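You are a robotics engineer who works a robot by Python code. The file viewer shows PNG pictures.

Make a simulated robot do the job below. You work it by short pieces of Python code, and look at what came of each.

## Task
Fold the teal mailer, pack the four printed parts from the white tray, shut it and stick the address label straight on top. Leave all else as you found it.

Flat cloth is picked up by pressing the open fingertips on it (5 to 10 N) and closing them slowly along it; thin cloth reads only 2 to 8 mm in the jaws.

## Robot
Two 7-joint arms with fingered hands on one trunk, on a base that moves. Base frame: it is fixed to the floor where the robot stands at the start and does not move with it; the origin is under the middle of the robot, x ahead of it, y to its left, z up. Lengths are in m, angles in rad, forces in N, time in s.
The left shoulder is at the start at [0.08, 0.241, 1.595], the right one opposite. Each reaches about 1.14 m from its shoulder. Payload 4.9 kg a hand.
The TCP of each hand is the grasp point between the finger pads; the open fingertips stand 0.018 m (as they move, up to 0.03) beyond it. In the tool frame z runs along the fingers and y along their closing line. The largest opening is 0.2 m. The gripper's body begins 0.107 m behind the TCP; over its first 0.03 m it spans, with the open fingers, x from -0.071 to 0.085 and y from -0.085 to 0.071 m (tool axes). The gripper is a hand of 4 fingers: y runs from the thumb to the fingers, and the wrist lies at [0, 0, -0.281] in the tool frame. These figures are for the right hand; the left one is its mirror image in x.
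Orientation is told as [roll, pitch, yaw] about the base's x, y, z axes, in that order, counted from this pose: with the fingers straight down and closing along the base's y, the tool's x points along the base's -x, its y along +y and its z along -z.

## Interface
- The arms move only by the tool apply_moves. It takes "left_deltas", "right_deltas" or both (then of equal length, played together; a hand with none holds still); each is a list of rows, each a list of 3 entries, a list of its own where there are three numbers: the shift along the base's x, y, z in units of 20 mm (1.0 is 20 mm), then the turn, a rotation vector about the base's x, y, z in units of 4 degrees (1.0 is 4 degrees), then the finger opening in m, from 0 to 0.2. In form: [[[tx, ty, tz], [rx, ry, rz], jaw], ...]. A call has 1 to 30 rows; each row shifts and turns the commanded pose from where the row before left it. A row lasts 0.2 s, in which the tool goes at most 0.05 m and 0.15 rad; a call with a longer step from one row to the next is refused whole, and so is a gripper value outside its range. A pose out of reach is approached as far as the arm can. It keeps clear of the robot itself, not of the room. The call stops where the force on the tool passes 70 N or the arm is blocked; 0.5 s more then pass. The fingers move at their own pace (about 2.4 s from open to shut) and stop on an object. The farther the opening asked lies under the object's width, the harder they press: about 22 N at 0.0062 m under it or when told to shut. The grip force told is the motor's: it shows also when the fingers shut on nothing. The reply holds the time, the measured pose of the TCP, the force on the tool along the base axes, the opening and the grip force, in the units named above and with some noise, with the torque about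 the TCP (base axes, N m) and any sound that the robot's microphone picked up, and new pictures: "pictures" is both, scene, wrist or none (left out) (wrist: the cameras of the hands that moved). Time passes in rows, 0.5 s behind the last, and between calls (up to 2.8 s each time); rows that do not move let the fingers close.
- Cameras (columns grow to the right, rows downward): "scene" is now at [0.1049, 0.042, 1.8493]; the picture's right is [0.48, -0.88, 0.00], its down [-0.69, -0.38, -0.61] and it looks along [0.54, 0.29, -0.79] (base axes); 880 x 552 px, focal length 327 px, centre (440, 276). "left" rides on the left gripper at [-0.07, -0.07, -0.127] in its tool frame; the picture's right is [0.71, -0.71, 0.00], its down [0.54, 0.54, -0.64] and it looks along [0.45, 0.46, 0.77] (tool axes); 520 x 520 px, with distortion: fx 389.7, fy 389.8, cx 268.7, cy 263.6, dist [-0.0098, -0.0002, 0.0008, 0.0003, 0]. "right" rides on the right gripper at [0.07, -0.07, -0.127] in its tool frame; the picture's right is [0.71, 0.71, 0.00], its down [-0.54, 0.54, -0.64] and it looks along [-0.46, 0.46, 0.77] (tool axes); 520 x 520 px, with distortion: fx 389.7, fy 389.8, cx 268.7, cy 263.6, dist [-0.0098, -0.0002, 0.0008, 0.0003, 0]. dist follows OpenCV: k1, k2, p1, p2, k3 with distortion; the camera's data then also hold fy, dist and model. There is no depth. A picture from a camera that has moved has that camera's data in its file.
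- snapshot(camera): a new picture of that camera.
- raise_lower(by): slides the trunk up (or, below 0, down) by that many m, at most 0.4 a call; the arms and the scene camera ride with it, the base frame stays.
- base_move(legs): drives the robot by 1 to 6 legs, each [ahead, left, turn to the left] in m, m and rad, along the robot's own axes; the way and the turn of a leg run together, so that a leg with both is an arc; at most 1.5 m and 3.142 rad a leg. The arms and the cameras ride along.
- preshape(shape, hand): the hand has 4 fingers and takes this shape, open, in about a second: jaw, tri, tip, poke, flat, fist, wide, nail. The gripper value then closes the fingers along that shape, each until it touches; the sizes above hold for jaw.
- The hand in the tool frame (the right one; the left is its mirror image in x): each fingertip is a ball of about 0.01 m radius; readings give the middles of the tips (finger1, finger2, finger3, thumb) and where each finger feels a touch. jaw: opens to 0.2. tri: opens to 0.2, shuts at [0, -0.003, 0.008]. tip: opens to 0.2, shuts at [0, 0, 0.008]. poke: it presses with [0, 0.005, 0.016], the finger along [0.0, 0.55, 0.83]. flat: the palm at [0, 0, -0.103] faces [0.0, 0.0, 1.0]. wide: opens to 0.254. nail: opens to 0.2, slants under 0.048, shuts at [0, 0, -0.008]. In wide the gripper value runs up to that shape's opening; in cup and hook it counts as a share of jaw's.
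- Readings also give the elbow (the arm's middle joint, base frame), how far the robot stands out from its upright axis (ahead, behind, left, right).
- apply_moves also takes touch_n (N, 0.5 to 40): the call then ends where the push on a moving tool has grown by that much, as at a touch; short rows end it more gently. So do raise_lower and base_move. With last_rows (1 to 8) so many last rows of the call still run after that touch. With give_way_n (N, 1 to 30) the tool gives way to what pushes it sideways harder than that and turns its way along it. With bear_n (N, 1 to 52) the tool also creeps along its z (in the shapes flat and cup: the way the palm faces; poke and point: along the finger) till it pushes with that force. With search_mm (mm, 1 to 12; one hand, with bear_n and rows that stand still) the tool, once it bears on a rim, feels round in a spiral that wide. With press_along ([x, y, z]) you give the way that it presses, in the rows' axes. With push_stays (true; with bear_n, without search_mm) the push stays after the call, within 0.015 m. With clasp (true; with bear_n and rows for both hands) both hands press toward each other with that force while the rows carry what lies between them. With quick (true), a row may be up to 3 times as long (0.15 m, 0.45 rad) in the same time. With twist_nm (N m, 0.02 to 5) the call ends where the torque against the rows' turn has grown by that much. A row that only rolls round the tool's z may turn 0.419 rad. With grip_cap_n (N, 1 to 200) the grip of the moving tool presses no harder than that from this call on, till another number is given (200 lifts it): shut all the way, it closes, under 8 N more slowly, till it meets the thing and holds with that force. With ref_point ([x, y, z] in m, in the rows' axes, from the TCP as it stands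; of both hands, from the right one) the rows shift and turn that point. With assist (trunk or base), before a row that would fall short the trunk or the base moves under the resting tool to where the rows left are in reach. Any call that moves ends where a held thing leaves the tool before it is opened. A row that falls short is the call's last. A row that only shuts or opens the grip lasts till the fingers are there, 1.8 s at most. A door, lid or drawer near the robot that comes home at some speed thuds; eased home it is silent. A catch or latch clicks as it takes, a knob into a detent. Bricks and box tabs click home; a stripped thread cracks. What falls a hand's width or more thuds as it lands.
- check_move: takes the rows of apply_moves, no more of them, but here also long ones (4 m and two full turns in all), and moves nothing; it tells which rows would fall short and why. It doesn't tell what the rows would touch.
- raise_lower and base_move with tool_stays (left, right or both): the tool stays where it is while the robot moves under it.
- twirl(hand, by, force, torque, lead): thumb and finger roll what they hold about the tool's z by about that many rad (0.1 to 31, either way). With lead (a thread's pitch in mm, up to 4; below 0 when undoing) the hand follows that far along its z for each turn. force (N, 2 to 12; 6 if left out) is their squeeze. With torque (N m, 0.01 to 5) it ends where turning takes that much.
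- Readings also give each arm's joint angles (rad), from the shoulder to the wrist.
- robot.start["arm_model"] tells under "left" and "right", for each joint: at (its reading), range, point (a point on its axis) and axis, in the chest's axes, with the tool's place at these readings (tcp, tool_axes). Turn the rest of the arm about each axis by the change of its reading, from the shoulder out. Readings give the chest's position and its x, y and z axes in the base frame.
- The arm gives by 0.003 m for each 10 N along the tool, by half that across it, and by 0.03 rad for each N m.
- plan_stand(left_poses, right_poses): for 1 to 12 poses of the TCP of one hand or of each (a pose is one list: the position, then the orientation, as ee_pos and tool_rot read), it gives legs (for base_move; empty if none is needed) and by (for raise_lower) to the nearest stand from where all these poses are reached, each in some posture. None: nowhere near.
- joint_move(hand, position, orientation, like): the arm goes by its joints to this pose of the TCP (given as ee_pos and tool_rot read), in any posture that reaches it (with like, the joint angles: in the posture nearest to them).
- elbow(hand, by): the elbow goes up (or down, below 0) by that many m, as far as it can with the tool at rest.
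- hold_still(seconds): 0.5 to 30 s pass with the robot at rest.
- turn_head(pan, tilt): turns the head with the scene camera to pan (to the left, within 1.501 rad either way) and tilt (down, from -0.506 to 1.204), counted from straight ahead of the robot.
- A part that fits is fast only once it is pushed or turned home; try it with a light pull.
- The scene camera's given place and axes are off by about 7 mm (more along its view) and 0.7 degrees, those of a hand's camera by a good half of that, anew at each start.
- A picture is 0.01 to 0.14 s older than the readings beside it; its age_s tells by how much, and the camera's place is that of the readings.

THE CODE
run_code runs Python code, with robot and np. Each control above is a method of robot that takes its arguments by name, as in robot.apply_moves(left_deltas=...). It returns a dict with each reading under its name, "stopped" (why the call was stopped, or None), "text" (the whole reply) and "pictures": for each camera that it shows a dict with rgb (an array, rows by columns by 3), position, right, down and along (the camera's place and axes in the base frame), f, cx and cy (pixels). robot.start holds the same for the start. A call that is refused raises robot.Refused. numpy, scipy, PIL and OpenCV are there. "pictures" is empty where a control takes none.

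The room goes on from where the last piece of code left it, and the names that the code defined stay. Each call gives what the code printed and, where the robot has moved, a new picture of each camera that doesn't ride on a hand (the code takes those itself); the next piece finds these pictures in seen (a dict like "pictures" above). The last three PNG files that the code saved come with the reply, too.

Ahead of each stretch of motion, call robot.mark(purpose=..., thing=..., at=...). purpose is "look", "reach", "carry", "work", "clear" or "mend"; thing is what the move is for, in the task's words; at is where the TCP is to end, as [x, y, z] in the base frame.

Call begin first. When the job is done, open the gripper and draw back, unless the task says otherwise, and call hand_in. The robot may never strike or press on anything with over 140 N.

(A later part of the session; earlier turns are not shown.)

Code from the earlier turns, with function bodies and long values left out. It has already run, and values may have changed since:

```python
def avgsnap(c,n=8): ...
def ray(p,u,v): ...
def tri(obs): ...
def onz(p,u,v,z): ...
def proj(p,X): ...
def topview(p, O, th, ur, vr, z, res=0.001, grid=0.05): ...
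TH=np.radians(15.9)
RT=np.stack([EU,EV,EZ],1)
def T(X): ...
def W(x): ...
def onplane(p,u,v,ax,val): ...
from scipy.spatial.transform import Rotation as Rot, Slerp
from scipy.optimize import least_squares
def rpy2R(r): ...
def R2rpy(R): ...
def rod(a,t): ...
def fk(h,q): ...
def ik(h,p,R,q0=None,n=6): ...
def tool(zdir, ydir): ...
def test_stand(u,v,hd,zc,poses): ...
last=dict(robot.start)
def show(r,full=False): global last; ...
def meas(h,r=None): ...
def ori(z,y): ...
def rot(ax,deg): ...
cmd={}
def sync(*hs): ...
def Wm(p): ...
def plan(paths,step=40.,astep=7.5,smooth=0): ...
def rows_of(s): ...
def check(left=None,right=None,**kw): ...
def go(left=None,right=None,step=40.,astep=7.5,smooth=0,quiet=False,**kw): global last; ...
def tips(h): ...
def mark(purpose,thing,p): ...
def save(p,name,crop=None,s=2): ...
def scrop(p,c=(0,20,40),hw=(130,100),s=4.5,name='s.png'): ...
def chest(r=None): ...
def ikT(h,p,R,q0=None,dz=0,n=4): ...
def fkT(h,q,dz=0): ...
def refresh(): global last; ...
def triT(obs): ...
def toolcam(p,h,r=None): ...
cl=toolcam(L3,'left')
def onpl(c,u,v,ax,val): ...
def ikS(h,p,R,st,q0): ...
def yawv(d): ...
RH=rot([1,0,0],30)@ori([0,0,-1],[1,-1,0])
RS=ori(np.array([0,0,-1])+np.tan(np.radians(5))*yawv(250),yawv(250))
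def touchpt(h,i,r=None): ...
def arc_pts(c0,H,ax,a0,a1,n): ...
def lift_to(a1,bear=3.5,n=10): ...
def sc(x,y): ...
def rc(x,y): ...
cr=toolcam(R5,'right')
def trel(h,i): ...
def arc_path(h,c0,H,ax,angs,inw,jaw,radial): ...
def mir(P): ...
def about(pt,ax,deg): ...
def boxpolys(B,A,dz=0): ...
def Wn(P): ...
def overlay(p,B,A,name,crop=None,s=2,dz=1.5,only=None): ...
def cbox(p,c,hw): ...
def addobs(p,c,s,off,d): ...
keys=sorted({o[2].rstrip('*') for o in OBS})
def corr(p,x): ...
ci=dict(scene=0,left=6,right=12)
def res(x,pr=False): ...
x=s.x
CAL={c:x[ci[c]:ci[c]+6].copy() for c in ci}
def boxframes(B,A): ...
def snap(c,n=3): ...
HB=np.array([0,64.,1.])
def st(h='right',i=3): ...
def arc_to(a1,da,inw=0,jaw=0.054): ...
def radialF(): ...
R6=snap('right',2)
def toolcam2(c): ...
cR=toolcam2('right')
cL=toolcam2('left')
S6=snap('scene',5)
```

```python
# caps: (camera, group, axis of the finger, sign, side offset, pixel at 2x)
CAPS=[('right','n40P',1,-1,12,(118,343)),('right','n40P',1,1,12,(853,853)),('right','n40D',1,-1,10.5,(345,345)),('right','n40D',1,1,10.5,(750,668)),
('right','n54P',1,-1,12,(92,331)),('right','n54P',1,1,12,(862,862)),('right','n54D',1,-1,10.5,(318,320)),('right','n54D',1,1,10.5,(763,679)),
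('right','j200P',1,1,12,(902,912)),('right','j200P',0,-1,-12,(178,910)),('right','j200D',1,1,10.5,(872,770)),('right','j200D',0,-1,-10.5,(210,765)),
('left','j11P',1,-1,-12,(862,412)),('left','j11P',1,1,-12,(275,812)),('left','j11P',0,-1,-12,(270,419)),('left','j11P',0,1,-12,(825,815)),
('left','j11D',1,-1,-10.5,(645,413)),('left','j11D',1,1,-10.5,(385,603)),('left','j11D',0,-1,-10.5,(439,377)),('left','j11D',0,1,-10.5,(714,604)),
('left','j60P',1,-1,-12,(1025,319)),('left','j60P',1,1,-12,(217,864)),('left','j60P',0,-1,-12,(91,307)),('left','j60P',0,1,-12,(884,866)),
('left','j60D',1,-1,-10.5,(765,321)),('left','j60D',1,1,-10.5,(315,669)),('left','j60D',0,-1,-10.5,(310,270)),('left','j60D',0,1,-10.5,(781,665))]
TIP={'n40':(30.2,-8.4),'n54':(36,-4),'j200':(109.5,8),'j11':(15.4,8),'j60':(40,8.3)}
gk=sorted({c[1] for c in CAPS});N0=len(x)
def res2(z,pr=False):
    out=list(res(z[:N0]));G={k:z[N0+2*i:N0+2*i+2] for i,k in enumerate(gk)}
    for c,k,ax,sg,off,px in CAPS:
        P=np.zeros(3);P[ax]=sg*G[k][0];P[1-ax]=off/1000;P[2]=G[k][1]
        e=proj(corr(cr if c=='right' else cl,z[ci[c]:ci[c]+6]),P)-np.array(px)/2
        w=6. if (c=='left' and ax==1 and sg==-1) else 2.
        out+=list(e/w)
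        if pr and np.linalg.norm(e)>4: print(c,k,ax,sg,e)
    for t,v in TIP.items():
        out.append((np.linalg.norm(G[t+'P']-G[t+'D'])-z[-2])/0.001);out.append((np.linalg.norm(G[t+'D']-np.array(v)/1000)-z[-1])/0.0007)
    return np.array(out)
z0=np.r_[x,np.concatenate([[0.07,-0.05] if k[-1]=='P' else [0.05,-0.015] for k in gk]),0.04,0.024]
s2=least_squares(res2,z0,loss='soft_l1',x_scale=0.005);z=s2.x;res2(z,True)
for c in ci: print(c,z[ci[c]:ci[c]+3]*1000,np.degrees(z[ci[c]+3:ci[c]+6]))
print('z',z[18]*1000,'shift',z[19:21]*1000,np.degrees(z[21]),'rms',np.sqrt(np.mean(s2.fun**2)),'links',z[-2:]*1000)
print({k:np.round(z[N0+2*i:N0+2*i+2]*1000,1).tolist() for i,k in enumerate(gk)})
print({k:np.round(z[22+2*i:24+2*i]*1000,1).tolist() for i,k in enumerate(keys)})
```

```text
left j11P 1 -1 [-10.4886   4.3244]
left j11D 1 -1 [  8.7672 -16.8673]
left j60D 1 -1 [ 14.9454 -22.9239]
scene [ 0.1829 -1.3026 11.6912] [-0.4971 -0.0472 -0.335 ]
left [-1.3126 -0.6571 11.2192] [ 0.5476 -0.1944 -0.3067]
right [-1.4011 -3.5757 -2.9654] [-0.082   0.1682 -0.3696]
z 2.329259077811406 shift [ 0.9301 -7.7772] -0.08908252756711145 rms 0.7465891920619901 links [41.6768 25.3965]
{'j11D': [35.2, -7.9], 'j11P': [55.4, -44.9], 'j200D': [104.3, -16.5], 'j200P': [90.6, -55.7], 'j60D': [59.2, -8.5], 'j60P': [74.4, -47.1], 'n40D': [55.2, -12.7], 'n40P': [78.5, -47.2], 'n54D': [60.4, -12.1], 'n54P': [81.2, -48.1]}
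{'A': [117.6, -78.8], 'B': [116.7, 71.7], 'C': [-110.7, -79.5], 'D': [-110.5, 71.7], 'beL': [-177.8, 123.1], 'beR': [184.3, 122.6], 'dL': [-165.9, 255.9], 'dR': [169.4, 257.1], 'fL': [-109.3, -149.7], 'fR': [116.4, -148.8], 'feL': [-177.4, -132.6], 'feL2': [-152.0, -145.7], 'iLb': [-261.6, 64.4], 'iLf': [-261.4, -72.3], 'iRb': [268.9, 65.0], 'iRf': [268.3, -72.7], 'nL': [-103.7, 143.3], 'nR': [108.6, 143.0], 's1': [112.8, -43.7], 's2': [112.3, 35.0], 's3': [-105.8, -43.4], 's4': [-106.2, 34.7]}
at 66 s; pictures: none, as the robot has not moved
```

```python
CAL={c:z[ci[c]:ci[c]+6].copy() for c in ci}
SHAPE={'left':'jaw','right':'nail'}
def finger2d(shape,w,i):
    w*=1000
    if shape in('nail','tip') and i in (0,2): return np.array([[50,-105],[97,-66],[128,-34],[146,-13.]])
    ws=[0,11,60,130,200];J=np.array([[[51,-44.5],[30,-8],[10,8]],[[55.4,-44.9],[35.2,-7.9],[15.4,8]],[[74.4,-47.1],[59.2,-8.5],[40,8.3]],[[85,-52],[83,-14],[75,8.5]],[[90.6,-55.7],[104.3,-16.5],[109.5,8]]])
    if shape=='nail' and w<75:
        ws=[0,40,48,54,75];J=np.array([[[62,-45],[35,-12.5],[10,-8.4]],[[78.5,-47.2],[55.2,-12.7],[30.2,-8.4]],[[81,-48],[59,-12.7],[34,-8.4]],[[81.2,-48.1],[60.4,-12.1],[36,-4]],[[77,-48],[64,-10],[47.5,8.3]]])
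    P=np.array([[np.interp(w,ws,J[:,a,b]) for b in (0,1)] for a in range(3)])
    return np.vstack([[50,-105],P])
def fdirs(h):
    s=1 if h=='right' else -1
    return [np.array(d,float) for d in ([s,0,0],[0,1,0],[-s,0,0],[0,-1,0])]
def spheres(h,p,R,w,shape=None,elbow=None):
    shape=shape or SHAPE[h];S=[];names=[]
    for i,d in enumerate(fdirs(h)):
        P=finger2d(shape,w,i);P3=np.array([a*d+[0,0,b] for a,b in P])
        for k,(n,rad) in enumerate(((7,12.5),(5,12),(4,11))):
            for t in np.linspace(0,1,n+1)[1:]:
                S.append(np.r_[P3[k]+(P3[k+1]-P3[k])*t,rad]);names.append('f%d%s'%(i+1,'t' if (k==2 and t>0.7) else 'pmd'[k]))
    for a in range(8):
        d=yawv(45*a);S.append(np.r_[d*(55 if a%2 else 43)+[0,0,-133],30 if a%2 else 28]);names.append('palm')
    S.append([0,0,-140,37]);names.append('palm')
    s=1 if h=='right' else -1
    S.append([70*s,-70,-127,18]);names.append('cam');S.append([55*s,-55,-150,16]);names.append('cam')
    for zz in (-180,-210,-240): S.append([0,0,zz,38]);names.append('neck')
    S.append([0,0,-281,52]);names.append('wrist')
    S=np.array(S,float);S[:,:3]=S[:,:3]@R.T+np.asarray(p,float)
    if elbow is not None:
        wr=S[-1,:3];E=[np.r_[wr+(elbow-wr)*t,50+25*t**3] for t in np.linspace(0.1,1,10)];S=np.vstack([S,E]);names+=['fore']*10
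    return S,np.array(names)
def dpoly(C,P):
    n=np.cross(P[1]-P[0],P[2]-P[1]);n/=np.linalg.norm(n);d=(C-P[0])@n;ins=np.ones(len(C),bool);de=np.full(len(C),1e9)
    for i in range(len(P)):
        a,b=P[i],P[(i+1)%len(P)];e=b-a;ins&=(np.cross(e,C-a)@n>=0)
        t=np.clip((C-a)@e/(e@e),0,1);de=np.minimum(de,np.linalg.norm(C-a-t[:,None]*e,axis=1))
    return np.where(ins,np.abs(d),de)
def dbox(C,lo,hi): return np.linalg.norm(np.maximum(np.maximum(np.array(lo)-C,C-np.array(hi)),0),axis=1)
CARD=np.array([[286,135,0],[697,210,0],[672,316,302],[257,240,302.]]);CARDS=np.array([[286,135,0],[257,240,302],[248,340,0.]])
def envd(C):
    return dict(table=dbox(C,(-380,-161,-25),(970,450,0)),wallL=C[:,0]+400,wallB=455-C[:,1],card=np.minimum(dpoly(C,CARD),dpoly(C,CARDS)),
      disp=dbox(C,(-320,200,0),(-195,315,90)),label=dbox(C,(-305,160,70),(-215,300,95)),tray=dbox(C,(333,-108,0),(590,100,25)),shelf=dbox(C,(-400,210,640),(970,455,900)),
      torso=np.hypot(C[:,0]-TORSO[0],C[:,1]-TORSO[1])-170)
TORSO=[272,-532]
def clear(h,p,R,w,B=None,A=None,shape=None,elbow=None,other=None,lim=15,skip=()):
    S,nm=spheres(h,p,R,w,shape,elbow);D=envd(S[:,:3]);D['torso']=np.where(nm=='fore',1e3,D['torso'])
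    if B is not None:
        for k,P in boxpolys(B,A or {}).items(): D[k]=dpoly(S[:,:3],P)-1.5
    if other is not None: D['hand']=(np.linalg.norm(S[:,None,:3]-other[None,:,:3],axis=2)-other[None,:,3]).min(1)
    out={}
    for k,d in D.items():
        if k in skip: continue
        d=d-S[:,3]
        for n in set(nm[d<lim]):
            out[n+'-'+k]=float(d[nm==n].min())
    return out
def fmt(o,n=8): return ' '.join('%s:%.0f'%(k,v) for k,v in sorted(o.items(),key=lambda t:t[1])[:n])
def tipoff(h,i,w,shape=None):
    a,b=finger2d(shape or SHAPE[h],w,i)[-1];return a*fdirs(h)[i]+[0,0,b]
def stand(dz=0):
    x_,y_,a_=last['robot x, y, heading'];t=T([x_,y_,0]);return (t[0],t[1],np.degrees(a_-TH),last['chest position'][2]+dz)
Bn=[4,-106,0]
for tilt in (30,40,50):
  for w in (0.06,0.03):
    R=rot([1,0,0],tilt)@ori([0,0,-1],[1,-1,0]);c=(R@tipoff('left',0,w)+R@tipoff('left',1,w))/2;p=np.array([0,-138,14.5])-c
    for a in (105,115,125): print(tilt,w,a,p.round(),fmt(clear('left',p,R,w,Bn,{'back':a},lim=10),4))
    print(ikS('left',p,R,stand(0.05),last['left_joint angles']))
```

```text
30 0.06 105 [   0. -118.   36.] f2t-base:1 f1t-base:1 f2t-table:4 f1t-table:4
30 0.06 115 [   0. -118.   36.] palm-lid:-12 palm-tuck:-10 f3p-lid:1 f4p-lid:1
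30 0.06 125 [   0. -118.   36.] palm-lid:-21 palm-tuck:-20 f3p-lid:-13 f4p-lid:-13
(np.float64(0.0), array([-0.37, -0.3 ,  0.07,  2.39,  0.05, -1.57, -2.39]), array([  17., -635.,  108.]), array([  -0., -258.,  279.]))
30 0.03 105 [   0. -127.   30.] f2t-base:1 f1t-base:1 f2t-table:3 f1t-table:3
30 0.03 115 [   0. -127.   30.] palm-lid:-1 palm-tuck:0 f2t-base:1 f1t-base:1
30 0.03 125 [   0. -127.   30.] palm-lid:-26 palm-tuck:-23 f3p-lid:-1 f4p-lid:-1
(np.float64(0.0), array([-0.37, -0.33,  0.07,  2.4 ,  0.05, -1.55, -2.39]), array([  17., -648.,  111.]), array([  -0., -267.,  273.]))
40 0.06 105 [   0. -122.   39.] f2t-base:1 f1t-base:1 f1d-base:3 f2d-base:3
40 0.06 115 [   0. -122.   39.] f2t-base:1 f1t-base:1 f1d-base:3 f2d-base:3
40 0.06 125 [   0. -122.   39.] palm-tuck:-23 palm-lid:-21 f3p-lid:-11 f4p-lid:-11
(np.float64(0.0), array([-0.36, -0.44,  0.07,  2.43,  0.06, -1.29, -2.4 ]), array([  18., -696.,  125.]), array([  -0., -302.,  254.]))
40 0.03 105 [   0. -130.   32.] f2t-base:1 f1t-base:1 f1d-base:3 f2d-base:3
40 0.03 115 [   0. -130.   32.] f2t-base:1 f1t-base:1 f1d-base:3 f2d-base:3
40 0.03 125 [   0. -130.   32.] palm-tuck:-12 palm-lid:-12 f2t-base:1 f1t-base:1
(np.float64(0.0), array([-0.36, -0.47,  0.06,  2.42,  0.06, -1.26, -2.4 ]), array([  19., -707.,  129.]), array([  -0., -310.,  247.]))
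50 0.06 105 [   0. -126.   42.] f2m-base:0 f1m-base:0 f2t-base:1 f1t-base:1
50 0.06 115 [   0. -126.   42.] f2m-base:0 f1m-base:0 f2t-base:1 f1t-base:1
50 0.06 125 [   0. -126.   42.] f2m-base:0 f1m-base:0 f2t-base:1 f1t-base:1
(np.float64(0.0), array([-0.35, -0.57,  0.06,  2.42,  0.08, -0.98, -2.41]), array([  20., -749.,  148.]), array([  -0., -341.,  222.]))
50 0.03 105 [   0. -133.   33.] f2m-base:-0 f1m-base:-0 f1d-base:1 f2d-base:1
50 0.03 115 [   0. -133.   33.] f2m-base:-0 f1m-base:-0 f1d-base:1 f2d-base:1
50 0.03 125 [   0. -133.   33.] f2m-base:-0 f1m-base:-0 f1d-base:1 f2d-base:1
(np.float64(0.0), array([-0.35, -0.59,  0.06,  2.41,  0.08, -0.95, -2.41]), array([  21., -758.,  153.]), array([  -0., -348.,  214.]))
at 66 s; pictures: none, as the robot has not moved
```

```python
sync()
mark('reach','lid edge of the teal mailer',(68,322,10))
r=go(right=[((68,315,50),RS,0.054),((68,322,18),RS,0.054)],step=30,quiet=True)
r=go(right=[((68,322,4),RS,0.054)],step=2.5,touch_n=2,quiet=True)
mark('work','teal mailer',(68,226,10))
pl=meas('left')[0];pr=meas('right')[0];sync()
r=go(left=[(pl+[0,0,0.5],RH,0.06),(None,),(None,),(pl+[0,-90,0.5],RH,0.06,9)],right=[(pr,RS,0.054),(pr+[0,-3,0],RS,0.054),(pr+[0,-6,0],RS,0.054),(pr+[0,-96,0],RS,0.054,9)],bear_n=3,press_along=[0,0,-1])
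print(tips('right')[3],tips('left')[:2])
S6=snap('scene',4);B=[4,-101,0]
overlay(S6,B,{},'s.png',cbox(S6,(0,-20,0),(140,120)),4)
R6=snap('right',2);overlay(R6,B,{},'r.png',s=1.6)
```

```text
t=72.8 stopped=None
 L p[  -8.6 -121.8   34.8] z[ 0.    0.5  -0.87] y[ 0.71 -0.61 -0.35] F[-0.  -0.5  1.2] w0.0595 g0.0 jaw el[  15. -610.   52.]
 R p[ 67.2 226.4   7.7] z[-0.03 -0.08 -1.  ] y[-0.34 -0.94  0.08] F[0.6 2.2 2.9] w0.0535 g0.1 nail el[362. -48. 205.]
 {'left_touch': [[-0.0385, 0.0052, 0.0191], [-0.006, 0.037, 0.0196], None, None], 'right_touch': [None, None, None, [0.0028, -0.0333, 0.0053]], "left joints allow a turn about the tool's z of": [0.698, -4.189], "right joints allow a turn about the tool's z of": [5.585, -1.222], 'stops so far': 1}
[ 79.7357 262.08     9.6367] [[ -36.7177 -141.6995   13.6383]
 [  19.9914 -141.7416   14.8269]]
at 73 s; pictures: scene, s.png, r.png
```

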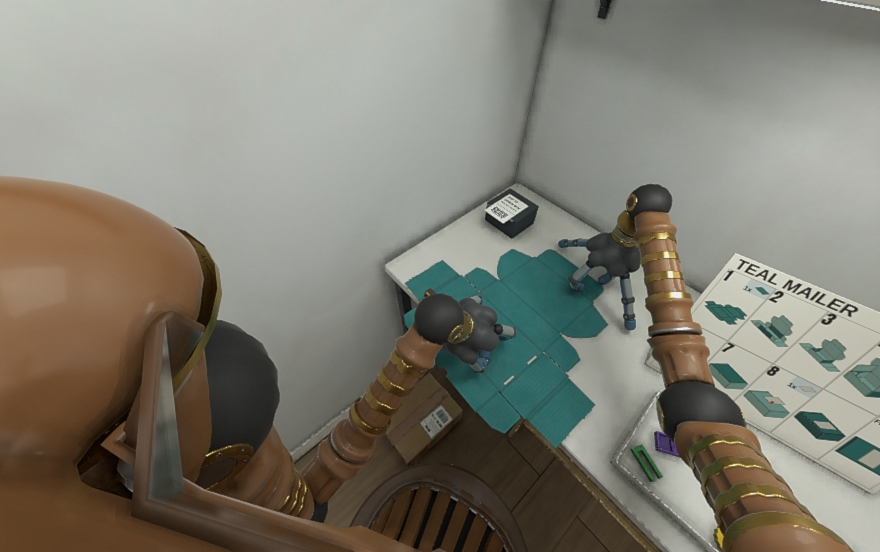

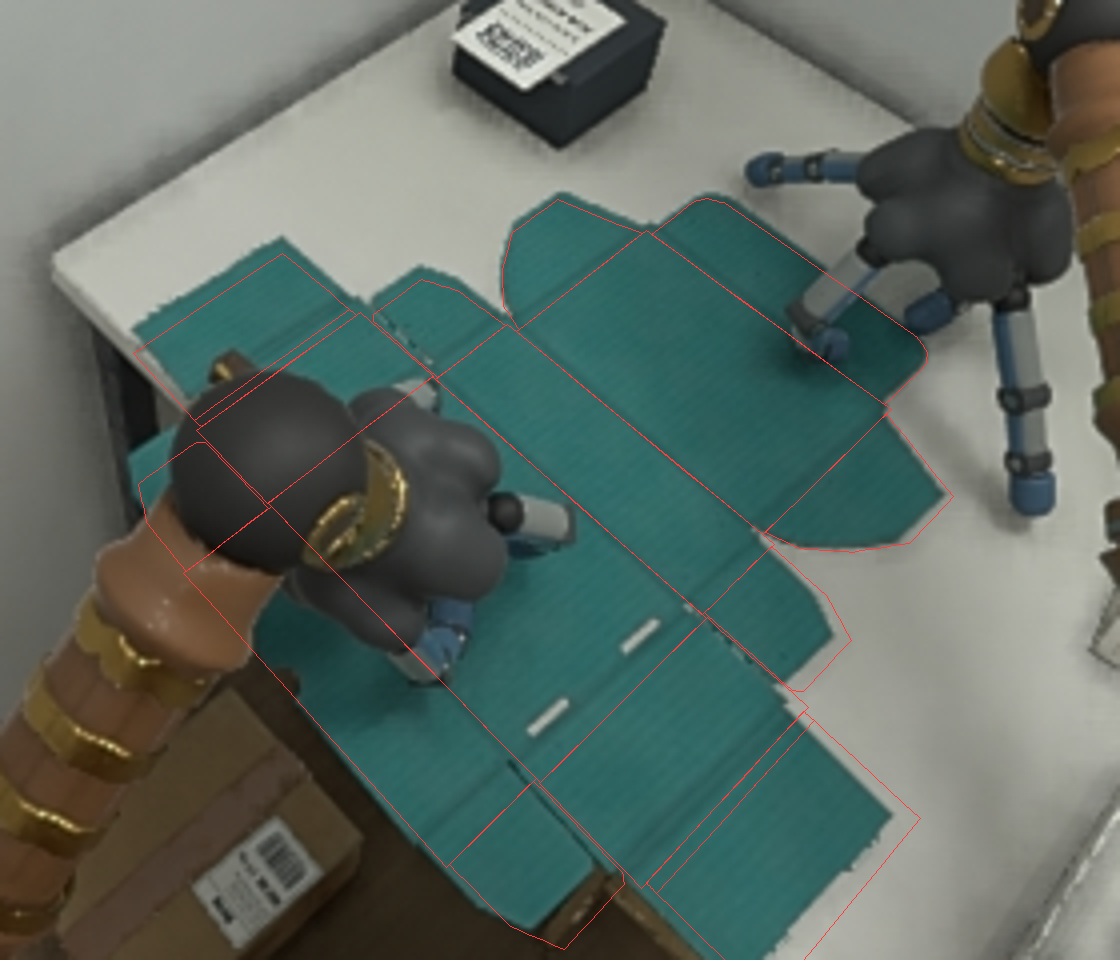

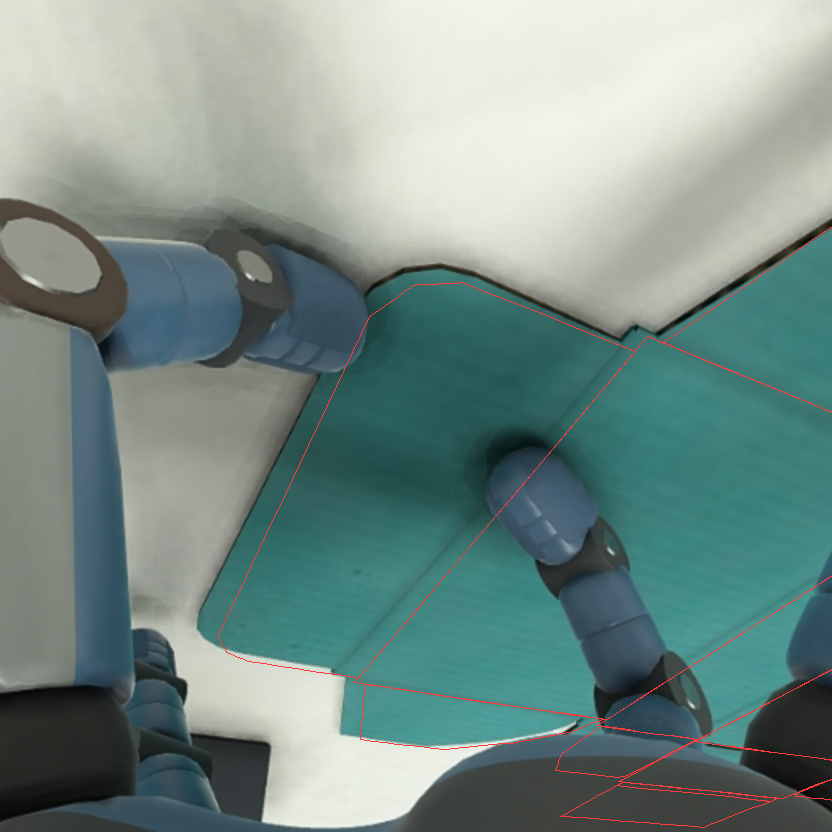

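```python
FEAT=dict(s1=('base',109.2,-39.2),s2=('base',109.2,39.2),s3=('base',-109.2,-39.2),s4=('base',-109.2,39.2),dR=('dustR',167.5,260),dL=('dustL',-167.5,260),
 iLb=('inL',-264.6,68.5),iLf=('inL',-264.6,-68.5),iRb=('inR',264.6,68.5),iRf=('inR',264.6,-68.5),lR=('lid',104,288),lL=('lid',-104,288),nR=('back',106,146.5),nL=('back',-106,146.5),
 fR=('front',112.5,-145),fL=('front',-112.5,-145),feR=('feR',180.4,-128),feL=('feL',-180.4,-128),beR=('beR',180.4,128),beL=('beL',-180.4,128),
 feR0=('feR',180.4,-80),feL0=('feL',-180.4,-80),beR0=('beR',180.4,80),beL0=('beL',-180.4,80),tR=('tuck',90,350),tL=('tuck',-90,350),
 oRf=('outR',187.5,-74.5),oRb=('outR',187.5,74.5),oLf=('outL',-187.5,-74.5),oLb=('outL',-187.5,74.5),bRf=('base',114,-75),bRb=('base',114,75),bLf=('base',-114,-75),bLb=('base',-114,75),notch=('front',0,-135))
def fitbox(obs,B,A,free=('x','y','yaw')):
    """obs: list of (pic, origin, scale, {feat:(px,py)})"""
    def unpack(z):
        B2=list(B);A2=dict(A)
        for k,v in zip(free,z):
            if k in('x','y','yaw','z'):
                i=('x','y','yaw','z').index(k)
                while len(B2)<=i: B2.append(1.0)
                B2[i]=v
            else: A2[k]=v
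        return B2,A2
    def f(z):
        B2,A2=unpack(z);F=boxframes(B2,A2);o=[]
        for p,org,s,d in obs:
            for k,px in d.items():
                pn,a,b=FEAT[k];X=(F[pn]@[a,b,1.0,1])[:3];o+=list(proj(p,Wn(X))-(np.array(org[:2])+np.array(px)/s))
        return np.array(o)
    z0=[(list(B)+[1.0])[('x','y','yaw','z').index(k)] if k in('x','y','yaw','z') else A.get(k,0) for k in free]
    s=least_squares(f,z0,loss='soft_l1');B2,A2=unpack(s.x);print('fit',{k:round(float(v),1) for k,v in zip(free,s.x)},'res px',np.round(np.linalg.norm(s.fun.reshape(-1,2),axis=1),1))
    return B2,A2
B,A=fitbox([(S6,cbox(S6,(0,-20,0),(140,120)),4,dict(s1=(548,716),s2=(641,636),dR=(946,492),dL=(562,193),iLb=(283,238),iLf=(133,328),iRb=(892,816)))],B,{})
fitbox([(R6,(0,0),1.6,dict(lR=(635,326),lL=(331,671),dL=(342,734)))],B,{})
def BP(x,y,z=0): return np.array([B[0],B[1],0])+rot([0,0,1],B[2])@np.array([x,y,z],float)
def BR(R): return rot([0,0,1],B[2])@R
TIPA=10
Bt=list(B)+[1.0,about([0,-161,0],[1,0,0],TIPA)]
for name,R0_ in [('cam near',ori([0,0,-1],[-1,1,0])),('cam top',ori([0,0,-1],[1,1,0])),('cam far',ori([0,0,-1],[1,-1,0])),('cam low',ori([0,0,-1],[-1,-1,0]))]:
    R=rot([1,0,0],TIPA)@rot([0,1,0],50)@R0_
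    print(name,'camdir',(R@np.array([1,-1,0])).round(1),ikS('right',(120,90,55),R,stand(0.1),[0,0.3,0,1.8,0,-1.2,-1]),ikS('right',(100,-50,110),rot([0,1,0],-25)@rot([1,0,0],100)@R,stand(0.1),[0,0.3,0,1.8,0,-1.2,-1]))
print(last['right_joint angles'])
```

```text
fit {'x': -10.0, 'y': -99.5, 'yaw': -2.3} res px [0.2 0.2 1.7 0.2 0.6 0.4 0.4]
fit {'x': -3.3, 'y': -93.9, 'yaw': -1.7} res px [0.5 3.8 1.9]
cam near camdir [ 0.  -1.4 -0.2] (np.float64(0.0), array([ 0.02,  0.02,  0.03,  1.86,  0.78, -1.44, -0.49]), array([ 458., -328.,  148.]), array([335.,  59., 233.])) (np.float64(0.0), array([-0.7 , -0.55,  0.14,  2.1 , -0.05, -0.11, -1.2 ]), array([ 650., -469.,  192.]), array([ 321., -220.,  145.]))
cam top camdir [-0.9 -0.2  1.1] (np.float64(0.0), array([ 0.01,  0.02,  0.04,  1.86,  0.78, -1.44,  1.08]), array([ 458., -329.,  148.]), array([335.,  59., 233.])) (np.float64(0.0), array([-0.36, -0.54, -0.03,  2.1 ,  0.96, -0.21, -0.74]), array([ 600., -523.,  190.]), array([ 321., -220.,  145.]))
cam far camdir [0.  1.4 0.2] (np.float64(9.7), array([-1.86, -0.78,  1.22,  1.89,  1.02, -0.73, -2.99]), array([ 693., -162.,  266.]), array([334.,  44., 235.])) (np.float64(0.0), array([ 0.5 , -0.66, -0.42,  2.1 ,  1.22, -0.69,  0.27]), array([ 422., -615.,  219.]), array([ 321., -220.,  145.]))
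cam low camdir [ 0.9  0.2 -1.1] (np.float64(0.0), array([ 0.03,  0.02,  0.02,  1.86,  0.78, -1.44, -2.06]), array([ 458., -328.,  148.]), array([335.,  59., 233.])) (np.float64(0.0), array([-0.9 , -0.57,  0.24,  2.1 , -0.79, -0.16, -1.96]), array([ 675., -430.,  197.]), array([ 321., -220.,  145.]))
[0.086, 0.782, -0.552, 1.197, 0.476, -1.902, -1.958]
at 73 s; pictures: none, as the robot has not moved
```

```python
def low_pair(h,R,w,n):
    T_=[R@tipoff(h,i,w,'jaw') for i in range(4)];o=np.argsort([t@n for t in T_]);return [T_[i] for i in o[:2]],o[:2]
RC0=ori([0,0,-1],[-1,1,0])
def cage_back(Bx,alpha,beta,gamma,s_near,xtip,w=0.06,gap=0,roll=0):
    F=boxframes(Bx,{'back':alpha})['back']
    Rp=rot([0,0,1],gamma)@rot([1,0,0],roll)@rot([0,1,0],beta)@RC0
    lp,_=low_pair('right',Rp,w,np.array([0,0,1.]));t=min(lp,key=lambda t:t[1])
    p=np.array([xtip,74+s_near,-12.5-gap])-t
    return (F@np.r_[p,1])[:3],F[:3,:3]@Rp
def simpath(h,path,st,q0,B=None,A=None,other=None,lim=12,skip=(),shape=None,n=6):
    q=q0
    for i,wp in enumerate(path):
        e,q,el,wr=ikS(h,wp[0],wp[1],st,q);Bi=B[i] if B is not None and isinstance(B[0],list) else B;Ai=A[i] if isinstance(A,list) else A
        print(np.round(wp[0]),'e%.0f'%e,'q4 %.1f q6 %.1f q7 %.1f'%(q[3],q[5],q[6]),fmt(clear(h,wp[0],wp[1],wp[2],Bi,Ai,shape,el,other,lim,skip),n))
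    return q
def dense(h,path,step=30,astep=15):
    return plan({h:path},step,astep)[h][1:]
Bt=list(B)+[1.0,about([0,-161,0],[1,0,0],13)]
pre=cage_back(Bt,0,55,-15,100,180,gap=8);ins=cage_back(Bt,0,55,-15,100,112,gap=8)
keep=dict(cmd);cmd['right']=[np.array([67,232,138.]),RS,0.2]
PR=[((120,90,135),ori([-0.2,0.1,-1],yawv(170)),0.06),(pre[0]+[0,-5,30],rot([0,1,0],-10)@pre[1],0.06),(pre[0],pre[1],0.06)]
q=simpath('right',dense('right',PR,45,20),stand(0.12),last['right_joint angles'],B,{},shape='jaw',lim=25)
cmd.update(keep)
print('insert');q=simpath('right',[(pre[0],pre[1],.06),(ins[0],ins[1],.06)],stand(0.12),q,Bt,{},shape='jaw')
RHold=rot([1,0,0],40)@ori([0,0,-1],[1,-1,0]);cH=(RHold@tipoff('left',0,0.03)+RHold@tipoff('left',1,0.03))/2;pH=np.array([-10,-136,14.5])-cH
SL=spheres('left',pH,RHold,0.03,'jaw',np.array([19,-700,200.]))[0]
AL=[22,35,50,65,80,95,105,115,122]
def cb(a): 
    t=np.clip((a-22)/70,0,1);return cage_back(B,a,55+25*t,-15+35*t,100-10*t,112-8*t)
print('fold');q=simpath('right',[cb(a)+(0.06,) for a in AL],stand(0.12),q,B,[{'back':a} for a in AL],SL,shape='jaw')
```

```text
[ 78. 204. 137.] e0 q4 1.3 q6 -1.9 q7 -1.7 
[ 88. 175. 137.] e0 q4 1.5 q6 -2.0 q7 -1.4 
[ 99. 147. 136.] e0 q4 1.6 q6 -2.0 q7 -1.2 
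[109. 118. 136.] e0 q4 1.8 q6 -2.0 q7 -0.9 
[120.  90. 135.] e0 q4 1.9 q6 -2.0 q7 -0.7 
[139.  88. 122.] e0 q4 2.0 q6 -1.8 q7 -0.5 
[158.  86. 109.] e0 q4 2.1 q6 -1.6 q7 -0.4 
[176.  83.  96.] e0 q4 2.1 q6 -1.3 q7 -0.3 
[176.  88.  66.] e0 q4 2.0 q6 -1.2 q7 -0.5 f4m-table:15 f4d-table:17 f4t-table:20 f4p-table:22
insert
[176.  88.  66.] e0 q4 2.0 q6 -1.2 q7 -0.5 
[108.  91.  67.] e0 q4 1.9 q6 -1.1 q7 -0.4 f4p-beR:-11 f4m-beR:-2 f3m-dustR:2 f3t-dustR:8 f4t-dustR:8 f4m-dustR:8
fold
[108.  84.  64.] e0 q4 1.9 q6 -0.9 q7 -0.5 f4p-beR:-13 f4m-beR:-10 f3m-dustR:-5 f4t-dustR:0 f3t-dustR:0 f4d-dustR:1
[104.  65.  87.] e0 q4 1.9 q6 -0.9 q7 -0.9 f4p-beR:-7 f4m-beR:-5 f3m-dustR:-4 f3t-dustR:-0 f4t-dustR:0 f3p-dustR:1
[100.  37. 107.] e0 q4 2.0 q6 -0.9 q7 -1.3 f3p-dustR:-3 f3m-dustR:-1 f3t-dustR:0 f4t-dustR:0 f4p-beR:1 f4t-lid:1
[ 97.   6. 119.] e0 q4 2.0 q6 -1.0 q7 -1.6 f3p-dustR:-6 f3t-lid:-0 f4t-dustR:0 f4t-lid:0 f3t-dustR:0 f4d-dustR:4
[ 93. -26. 122.] e0 q4 2.0 q6 -1.0 q7 -1.9 f3p-dustR:-5 f3t-lid:-0 f4t-dustR:0 f4t-lid:0 f3t-dustR:4 f3d-lid:5
[ 89. -56. 117.] e0 q4 2.1 q6 -1.0 q7 -2.1 f3p-dustR:-5 f4t-dustR:-0 f4t-lid:-0 f3t-lid:0 f4d-dustR:5 f3d-lid:5
[ 88. -76. 110.] e0 q4 2.1 q6 -0.8 q7 -2.3 f3p-dustR:-5 f3t-lid:-0 f4t-lid:-0 f4t-dustR:0 f4d-dustR:5 f3d-lid:5
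[ 88. -94. 101.] e0 q4 2.1 q6 -0.7 q7 -2.6 f3p-dustR:-5 f3t-lid:0 f4t-lid:0 f4t-dustR:0 f3d-lid:5 f4d-dustR:5
[  87. -106.   92.] e0 q4 2.1 q6 -0.6 q7 -2.8 f3p-dustR:-5 f4t-lid:-0 f4t-dustR:-0 f3t-lid:0 f4d-dustR:5 f3d-lid:5
at 73 s; pictures: none, as the robot has not moved
```

```python
def mincl(h,p,R,w,Bx,A,shape='jaw',other=None,ex=('t-','d-')):
    o=clear(h,p,R,w,Bx,A,shape,None,other,20,skip=('torso','shelf','wallL','label','disp'))
    v=[d for k,d in o.items() if not(k[0]=='f' and k[2:4] in ex and k[4:] in('dustR','lid','back'))]
    return min(v+[20])
import itertools
for nm_,Bx,a,gap in [('tipped',Bt,0,4),('22',B,22,0),('45',B,45,0),('80',B,80,0),('115',B,115,0)]:
    res_=[]
    for be,ga,w,s_,xt in itertools.product((55,65,75,85,92),(-15,0,15),(0.06,0.08),(95,115),(105,120)):
        p,R=cage_back(Bx,a,be,ga,s_,xt,w,gap);res_.append((round(mincl('right',p,R,w,Bx,{'back':a}),1),be,ga,w,s_,xt))
    res_.sort(reverse=True);print(nm_,res_[:7],[r_ for r_ in res_ if r_[4]==95 and r_[5]==105][:3])
```

```text
tipped [(10.5, 75, 0, 0.06, 115, 120), (9.6, 75, -15, 0.06, 115, 105), (9.5, 75, -15, 0.06, 115, 120), (8.9, 75, -15, 0.08, 115, 120), (8.8, 75, 0, 0.08, 115, 120), (8.2, 75, 0, 0.06, 95, 120), (8.1, 75, -15, 0.08, 115, 105)] [(6.5, 75, 0, 0.06, 95, 105), (4.4, 85, 0, 0.08, 95, 105), (2.0, 75, 0, 0.08, 95, 105)]
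22 [(7.8, 75, 15, 0.06, 115, 120), (6.8, 75, 15, 0.06, 115, 105), (4.8, 75, 0, 0.08, 115, 120), (4.7, 75, 15, 0.08, 115, 120), (4.3, 75, 0, 0.08, 115, 105), (3.9, 75, 15, 0.08, 115, 105), (3.4, 75, -15, 0.08, 115, 120)] [(-1.4, 75, 0, 0.08, 95, 105), (-2.2, 85, 15, 0.08, 95, 105), (-5.1, 75, 0, 0.06, 95, 105)]
45 [(13.2, 92, 15, 0.06, 115, 120), (13.2, 92, 15, 0.06, 115, 105), (13.2, 92, 15, 0.06, 95, 120), (13.2, 92, 15, 0.06, 95, 105), (13.2, 92, 0, 0.06, 115, 120), (13.2, 92, 0, 0.06, 115, 105), (11.1, 85, 15, 0.06, 115, 120)] [(13.2, 92, 15, 0.06, 95, 105), (11.1, 85, 0, 0.06, 95, 105), (10.9, 92, 15, 0.08, 95, 105)]
80 [(13.2, 92, 15, 0.06, 115, 120), (13.2, 92, 15, 0.06, 115, 105), (13.2, 92, 15, 0.06, 95, 120), (13.2, 92, 15, 0.06, 95, 105), (13.2, 92, 0, 0.06, 115, 120), (13.2, 92, 0, 0.06, 115, 105), (11.1, 85, 15, 0.06, 115, 120)] [(13.2, 92, 15, 0.06, 95, 105), (10.9, 92, 15, 0.08, 95, 105), (10.9, 92, 0, 0.08, 95, 105)]
115 [(13.2, 92, 15, 0.06, 115, 120), (13.2, 92, 15, 0.06, 115, 105), (13.2, 92, 15, 0.06, 95, 120), (13.2, 92, 15, 0.06, 95, 105), (13.2, 92, 0, 0.06, 115, 120), (13.2, 92, 0, 0.06, 115, 105), (11.1, 85, 15, 0.06, 115, 120)] [(13.2, 92, 15, 0.06, 95, 105), (10.9, 92, 15, 0.08, 95, 105), (6.0, 85, 15, 0.06, 95, 105)]
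at 73 s; pictures: none, as the robot has not moved
```

```python
RC0=ori([0,0,-1],[1,1,0])
def cb(a,Bx=None):
    f=lambda v:np.interp(a,[22,45,80],v);return cage_back(Bx or B,a,f([75,87,90]),f([10,15,20]),f([115,108,95]),f([115,110,105]))
pre=cage_back(Bt,0,75,0,115,186,gap=5);ins=cage_back(Bt,0,75,0,115,115,gap=5)
keep=dict(cmd);cmd['right']=[np.array([67,232,138.]),RS,0.2]
PR=[((105,110,135),ori([-0.15,0.15,-1],yawv(160)),0.06),((150,85,120),rot([0,1,0],35)@ori([0,0.15,-1],yawv(85)),0.06),(pre[0]+[0,-3,15],rot([0,1,0],-8)@pre[1],0.06),(pre[0],pre[1],0.06)]
q=simpath('right',dense('right',PR,60,30),stand(0.12),last['right_joint angles'],B,{},shape='jaw',lim=25)
cmd.update(keep)
print('insert');q=simpath('right',[(pre[0],pre[1],.06),(ins[0],ins[1],.06)],stand(0.12),q,Bt,{},shape='jaw',lim=20)
print('fold');q=simpath('right',[cb(a)+(0.06,) for a in AL],stand(0.12),q,B,[{'back':a} for a in AL],SL,shape='jaw',skip=('dustR','lid'),lim=20)
```

```text
[ 76. 202. 137.] e0 q4 1.3 q6 -1.9 q7 -1.6 
[ 86. 171. 136.] e0 q4 1.5 q6 -1.9 q7 -1.2 
[ 96. 140. 136.] e0 q4 1.7 q6 -2.0 q7 -0.9 
[105. 110. 135.] e0 q4 1.8 q6 -2.0 q7 -0.5 
[120. 102. 130.] e0 q4 1.9 q6 -1.9 q7 -0.1 
[135.  93. 125.] e0 q4 1.9 q6 -1.8 q7 0.3 
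[150.  85. 120.] e0 q4 2.0 q6 -1.7 q7 0.7 
[168.  91. 104.] e0 q4 1.9 q6 -1.6 q7 0.7 
[185.  97.  89.] e0 q4 1.8 q6 -1.5 q7 0.8 f2p-card:9 palm-card:22
[185. 100.  74.] e0 q4 1.6 q6 -1.4 q7 0.6 palm-tray:-0 f2p-card:1 palm-card:10 f3p-table:11 f3m-table:12 f3d-table:19
insert
[185. 100.  74.] e0 q4 1.6 q6 -1.4 q7 0.6 palm-tray:-0 f2p-card:1 palm-card:10 f3p-table:11 f3m-table:12 f2t-dustR:13
[114. 103.  74.] e0 q4 1.6 q6 -1.3 q7 0.7 f2t-dustR:5 f3t-dustR:5 f2t-lid:8 f3t-lid:8 f2d-dustR:9 f3d-dustR:9
fold
[109.  96.  70.] e0 q4 1.6 q6 -1.4 q7 0.5 f3p-table:6 f3m-table:7 f3d-table:13 palm-card:16 f3t-table:19
[107.  75.  95.] e0 q4 1.6 q6 -1.5 q7 0.3 
[104.  45. 115.] e0 q4 1.7 q6 -1.5 q7 0.1 
[100.  11. 125.] e0 q4 1.9 q6 -1.5 q7 -0.1 f3t-back:19 f3d-back:20
[ 96. -24. 126.] e0 q4 2.0 q6 -1.4 q7 -0.3 f3t-back:14 f3d-back:15 f3t-beR:17 f3d-beR:17 f3m-beR:19 f3m-back:20
[ 95. -56. 124.] e0 q4 2.1 q6 -1.2 q7 -0.5 f3t-back:14 f3d-back:15 f3t-beR:17 f3d-beR:17 f3m-beR:19 f3m-back:20
[ 94. -77. 117.] e0 q4 2.1 q6 -1.1 q7 -0.7 f3t-back:14 f3d-back:15 f3t-beR:17 f3d-beR:17 f3m-beR:19 f3m-back:20
[ 93. -97. 107.] e0 q4 2.1 q6 -1.0 q7 -0.9 f3t-back:14 f3d-back:15 f3t-beR:17 f3d-beR:17 f3m-beR:19 f3m-back:20
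[  93. -109.   98.] e0 q4 2.1 q6 -0.9 q7 -1.1 f3t-back:14 f3d-back:15 f3t-beR:17 f3d-beR:17 f3m-beR:19 f1t-hand:20
at 73 s; pictures: none, as the robot has not moved
```

```python
Bt=list(B)+[1.0,about([0,-161,0],[1,0,0],15)]
pre=cage_back(Bt,0,72,-12,112,186,gap=5)
mark('reach','overhanging front wall of the teal mailer',np.array([-10,-199,20])-cH)
sync();pl=cmd['left'][0];pr=cmd['right'][0]
r=go(left=[(pl+[0,-3,6],RH,0.03),(np.array([-10,-199,22])-cH,RHold,0.03)],right=[(pr+[0,6,3],RS,0.054),(pr+[2,6,14],RS,0.054)],step=25,quiet=True)
mark('reach','lid of the teal mailer',pre[0])
r=robot.raise_lower(by=0.12,tool_stays='left');last=r
r=robot.preshape(shape='jaw',hand='right');last=r;SHAPE['right']='jaw';sync();cmd['right'][2]=0.2
PR=[((105,110,135),ori([-0.15,0.15,-1],yawv(160)),0.06),((155,80,120),rot([0,1,0],35)@ori([0,0.2,-1],yawv(85)),0.06),(pre[0],pre[1],0.06)]
q=simpath('right',dense('right',PR,60,30)[-4:],stand(),last['right_joint angles'],Bt,{},lim=25)
check(right=PR)
show(last)
```

```text
! left off cmd by [ 1.3 47.8  0.3] deg 6.9
  ! right off cmd by [-1.5 -2.3 -6.6] deg 0.5
[138.  90. 125.] e0 q4 2.0 q6 -1.8 q7 0.3 f3t-dustR:16 f3d-dustR:22
[155.  80. 120.] e0 q4 2.1 q6 -1.6 q7 0.7 f3t-dustR:18
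[172.  87. 101.] e0 q4 2.0 q6 -1.4 q7 0.7 f2t-dustR:4 f2d-dustR:13 f3t-dustR:14 f2m-dustR:21
[190.  94.  82.] e0 q4 1.8 q6 -1.2 q7 0.7 palm-tray:7 f2p-card:13 f3p-table:18 f3m-table:19 f2m-card:20 f3t-dustR:21
32 rows: every row is in reach
right fingertips at the last pose, as now bent (base frame): [[0.891, 0.303, 1.024], [0.929, 0.265, 0.879], [0.779, 0.261, 0.839], [0.741, 0.3, 0.984]]
t=77.5 stopped=None
 L p[  -9.1 -143.7   40.5] z[ 0.    0.55 -0.84] y[ 0.71 -0.59 -0.38] F[0.  0.8 0.3] w0.0307 g0.1 jaw el[  18. -706.  198.]
 R p[ 68.4 230.5 133.2] z[-0.02 -0.09 -1.  ] y[-0.34 -0.94  0.09] F[ 0.6  0.  -0.9] w0.1898 g0.1 jaw el[357. -45. 330.]
 {'stops so far': 1}
at 78 s; pictures: scene
```

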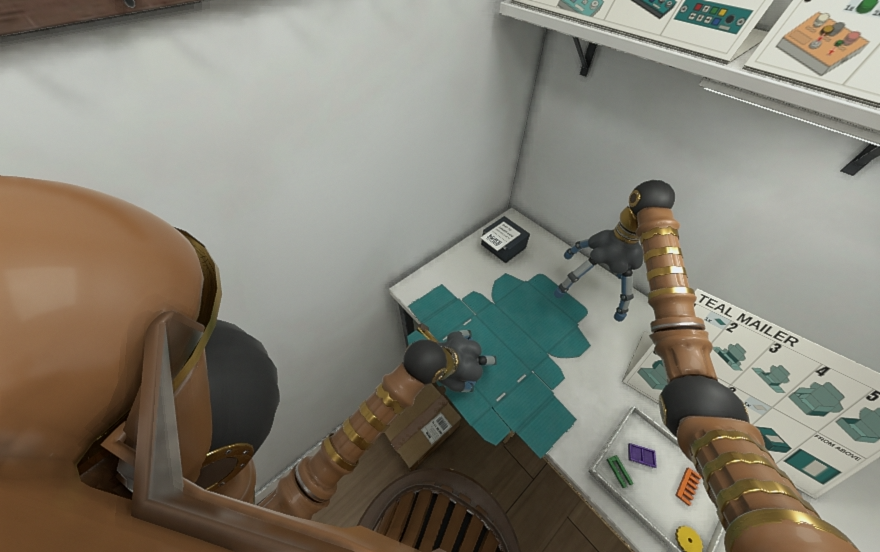

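```python
print(last['left_joint angles'])
pF=np.array([-10,-199,22])-cH
check(left=[(pF,RHold,0.03),(pF+[0,0,-25],RHold,0.03)],step=20)
check(left=[(np.array([-10,-199,22])-(RH@tipoff('left',0,0.03)+RH@tipoff('left',1,0.03))/2,RH,0.03)],step=20)
print(ikS('left',pF,RHold,stand(),last['left_joint angles']))
```

```text
[-0.356, -0.478, 0.073, 2.337, 0.068, -1.278, -2.412]
5 rows: every row is in reach
left fingertips at the last pose, as now bent (base frame): [[0.492, 0.403, 0.848], [0.502, 0.37, 0.848], [0.528, 0.376, 0.87], [0.518, 0.41, 0.87]]
3 rows: every row is in reach
left fingertips at the last pose, as now bent (base frame): [[0.492, 0.403, 0.872], [0.502, 0.37, 0.873], [0.531, 0.377, 0.89], [0.522, 0.411, 0.89]]
(np.float64(0.0), array([-0.35, -0.66,  0.08,  2.37,  0.11, -1.01, -2.43]), array([  20., -785.,  238.]), array([ -10., -371.,  255.]))
at 78 s; pictures: scene
```

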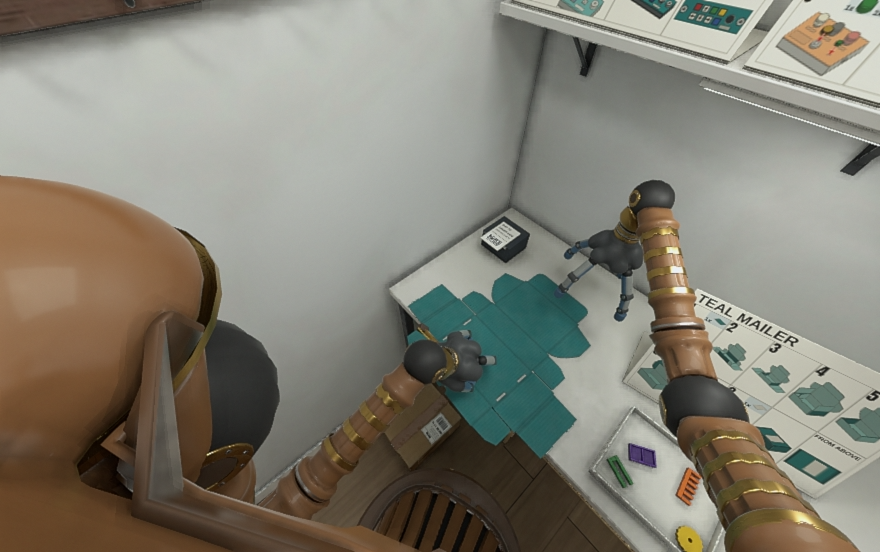

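```python
def go(left=None,right=None,step=40.,astep=7.5,smooth=0,quiet=False,**kw):
    global last
    paths={h:p for h,p in (('left',left),('right',right)) if p}
    seq=plan(paths,step,astep,smooth);rows={h:rows_of(s) for h,s in seq.items()};n=len(list(rows.values())[0])
    for i in range(0,n,30):
        r=robot.apply_moves(**{h+'_deltas':rw[i:i+30] for h,rw in rows.items()},**kw);last=r
        for h in seq: cmd[h]=list(seq[h][min(i+30,n)])
        bad=any(np.linalg.norm(meas(h)[0]-cmd[h][0])>15 for h in seq) and 'bear_n' not in kw
        ex={k:v for k,v in r.items() if k not in robot.start and not any(t in k for t in('touch','allow a turn','stops so far','mean force','still pressing','stopped in row'))}
        if ex: print('  NOTE',ex)
        if r['stopped'] or bad or 'bear_n' in kw or 'give_way_n' in kw:
            sync(*seq)
            if r['stopped'] or bad:
                if bad and not r['stopped']: print('  FELL SHORT',r['text'][-300:]);r['stopped']='short'
                break
    if not quiet: brief(r)
    for h in seq:
        p,R=meas(h);e=p-cmd[h][0];a=np.degrees(np.linalg.norm(Rot.from_matrix(R@cmd[h][1].T).as_rotvec()))
        if np.linalg.norm(e)>3.5 or a>1.5: print('  !',h,'off cmd by',np.round(e,1),'deg %.1f'%a)
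    return r
def brief(r=None):
    r=r or last
    print('t=%.1f'%r['time'],(r['stopped'] or '')[:75])
    for h in ['left','right']:
        p,R=meas(h,r);F=np.array(r.get(h+'_mean force',r[h+'_ft_force']))@RT
        tp=[None if touchpt(h,i,r) is None else touchpt(h,i,r).round().tolist() for i in range(4)]
        print(' %s p%s z%s F%s w%.4f g%.1f el%s'%(h[0].upper(),p.round(1),R[:,2].round(2),F.round(1),r[h+'_gripper_width'],r[h+'_grasp_force'],np.round(T(r[h+'_elbow'])*1000)),'touch '+str(tp) if any(tp) else '')
pl=cmd['left'][0]
r=go(left=[((pl+pF)/2,RHold,0.03),(pF,RHold,0.03),(pF+[0,0,-4],RHold,0.03)],right=PR,smooth=1,astep=8)
mark('work','teal mailer',np.array([-10,-201,2])-cH)
if not r['stopped']:
    r=go(left=[(np.array([-10,-199,13.5])-cH,RHold,0.03),(np.array([-10,-200.5,7])-cH,RHold,0.03),(np.array([-10,-201.3,2])-cH,RHold,0.03),(None,),(None,),(None,)],step=2.5)
S6=snap('scene',3);R6=snap('right',2)
overlay(S6,Bt,{},'s.png',cbox(S6,(30,-20,30),(140,120)),4);overlay(R6,Bt,{},'r.png',s=1.6)
```

```text
t=84.1 
 L p[ -11.2 -190.6   37.1] z[ 0.    0.64 -0.77] F[0.7 0.6 0.7] w0.0307 g0.0 el[  15. -787.  239.] 
 R p[188.4  96.4  83.1] z[-0.92  0.3  -0.24] F[0.6 0.2 0.1] w0.0592 g0.1 el[ 484. -406.  163.] 
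t=86.3 
 L p[ -10.8 -192.3   22.2] z[-0.    0.64 -0.77] F[0.2 0.6 3.4] w0.0304 g0.1 el[  16. -787.  244.] touch [[-22.0, -196.0, -6.0], [-1.0, -195.0, -5.0], None, None]
 R p[188.9  96.6  83.3] z[-0.92  0.3  -0.24] F[ 0.2 -0.1 -0.1] w0.0592 g0.1 el[ 482. -403.  171.]
at 86 s; pictures: scene, s.png, r.png
```

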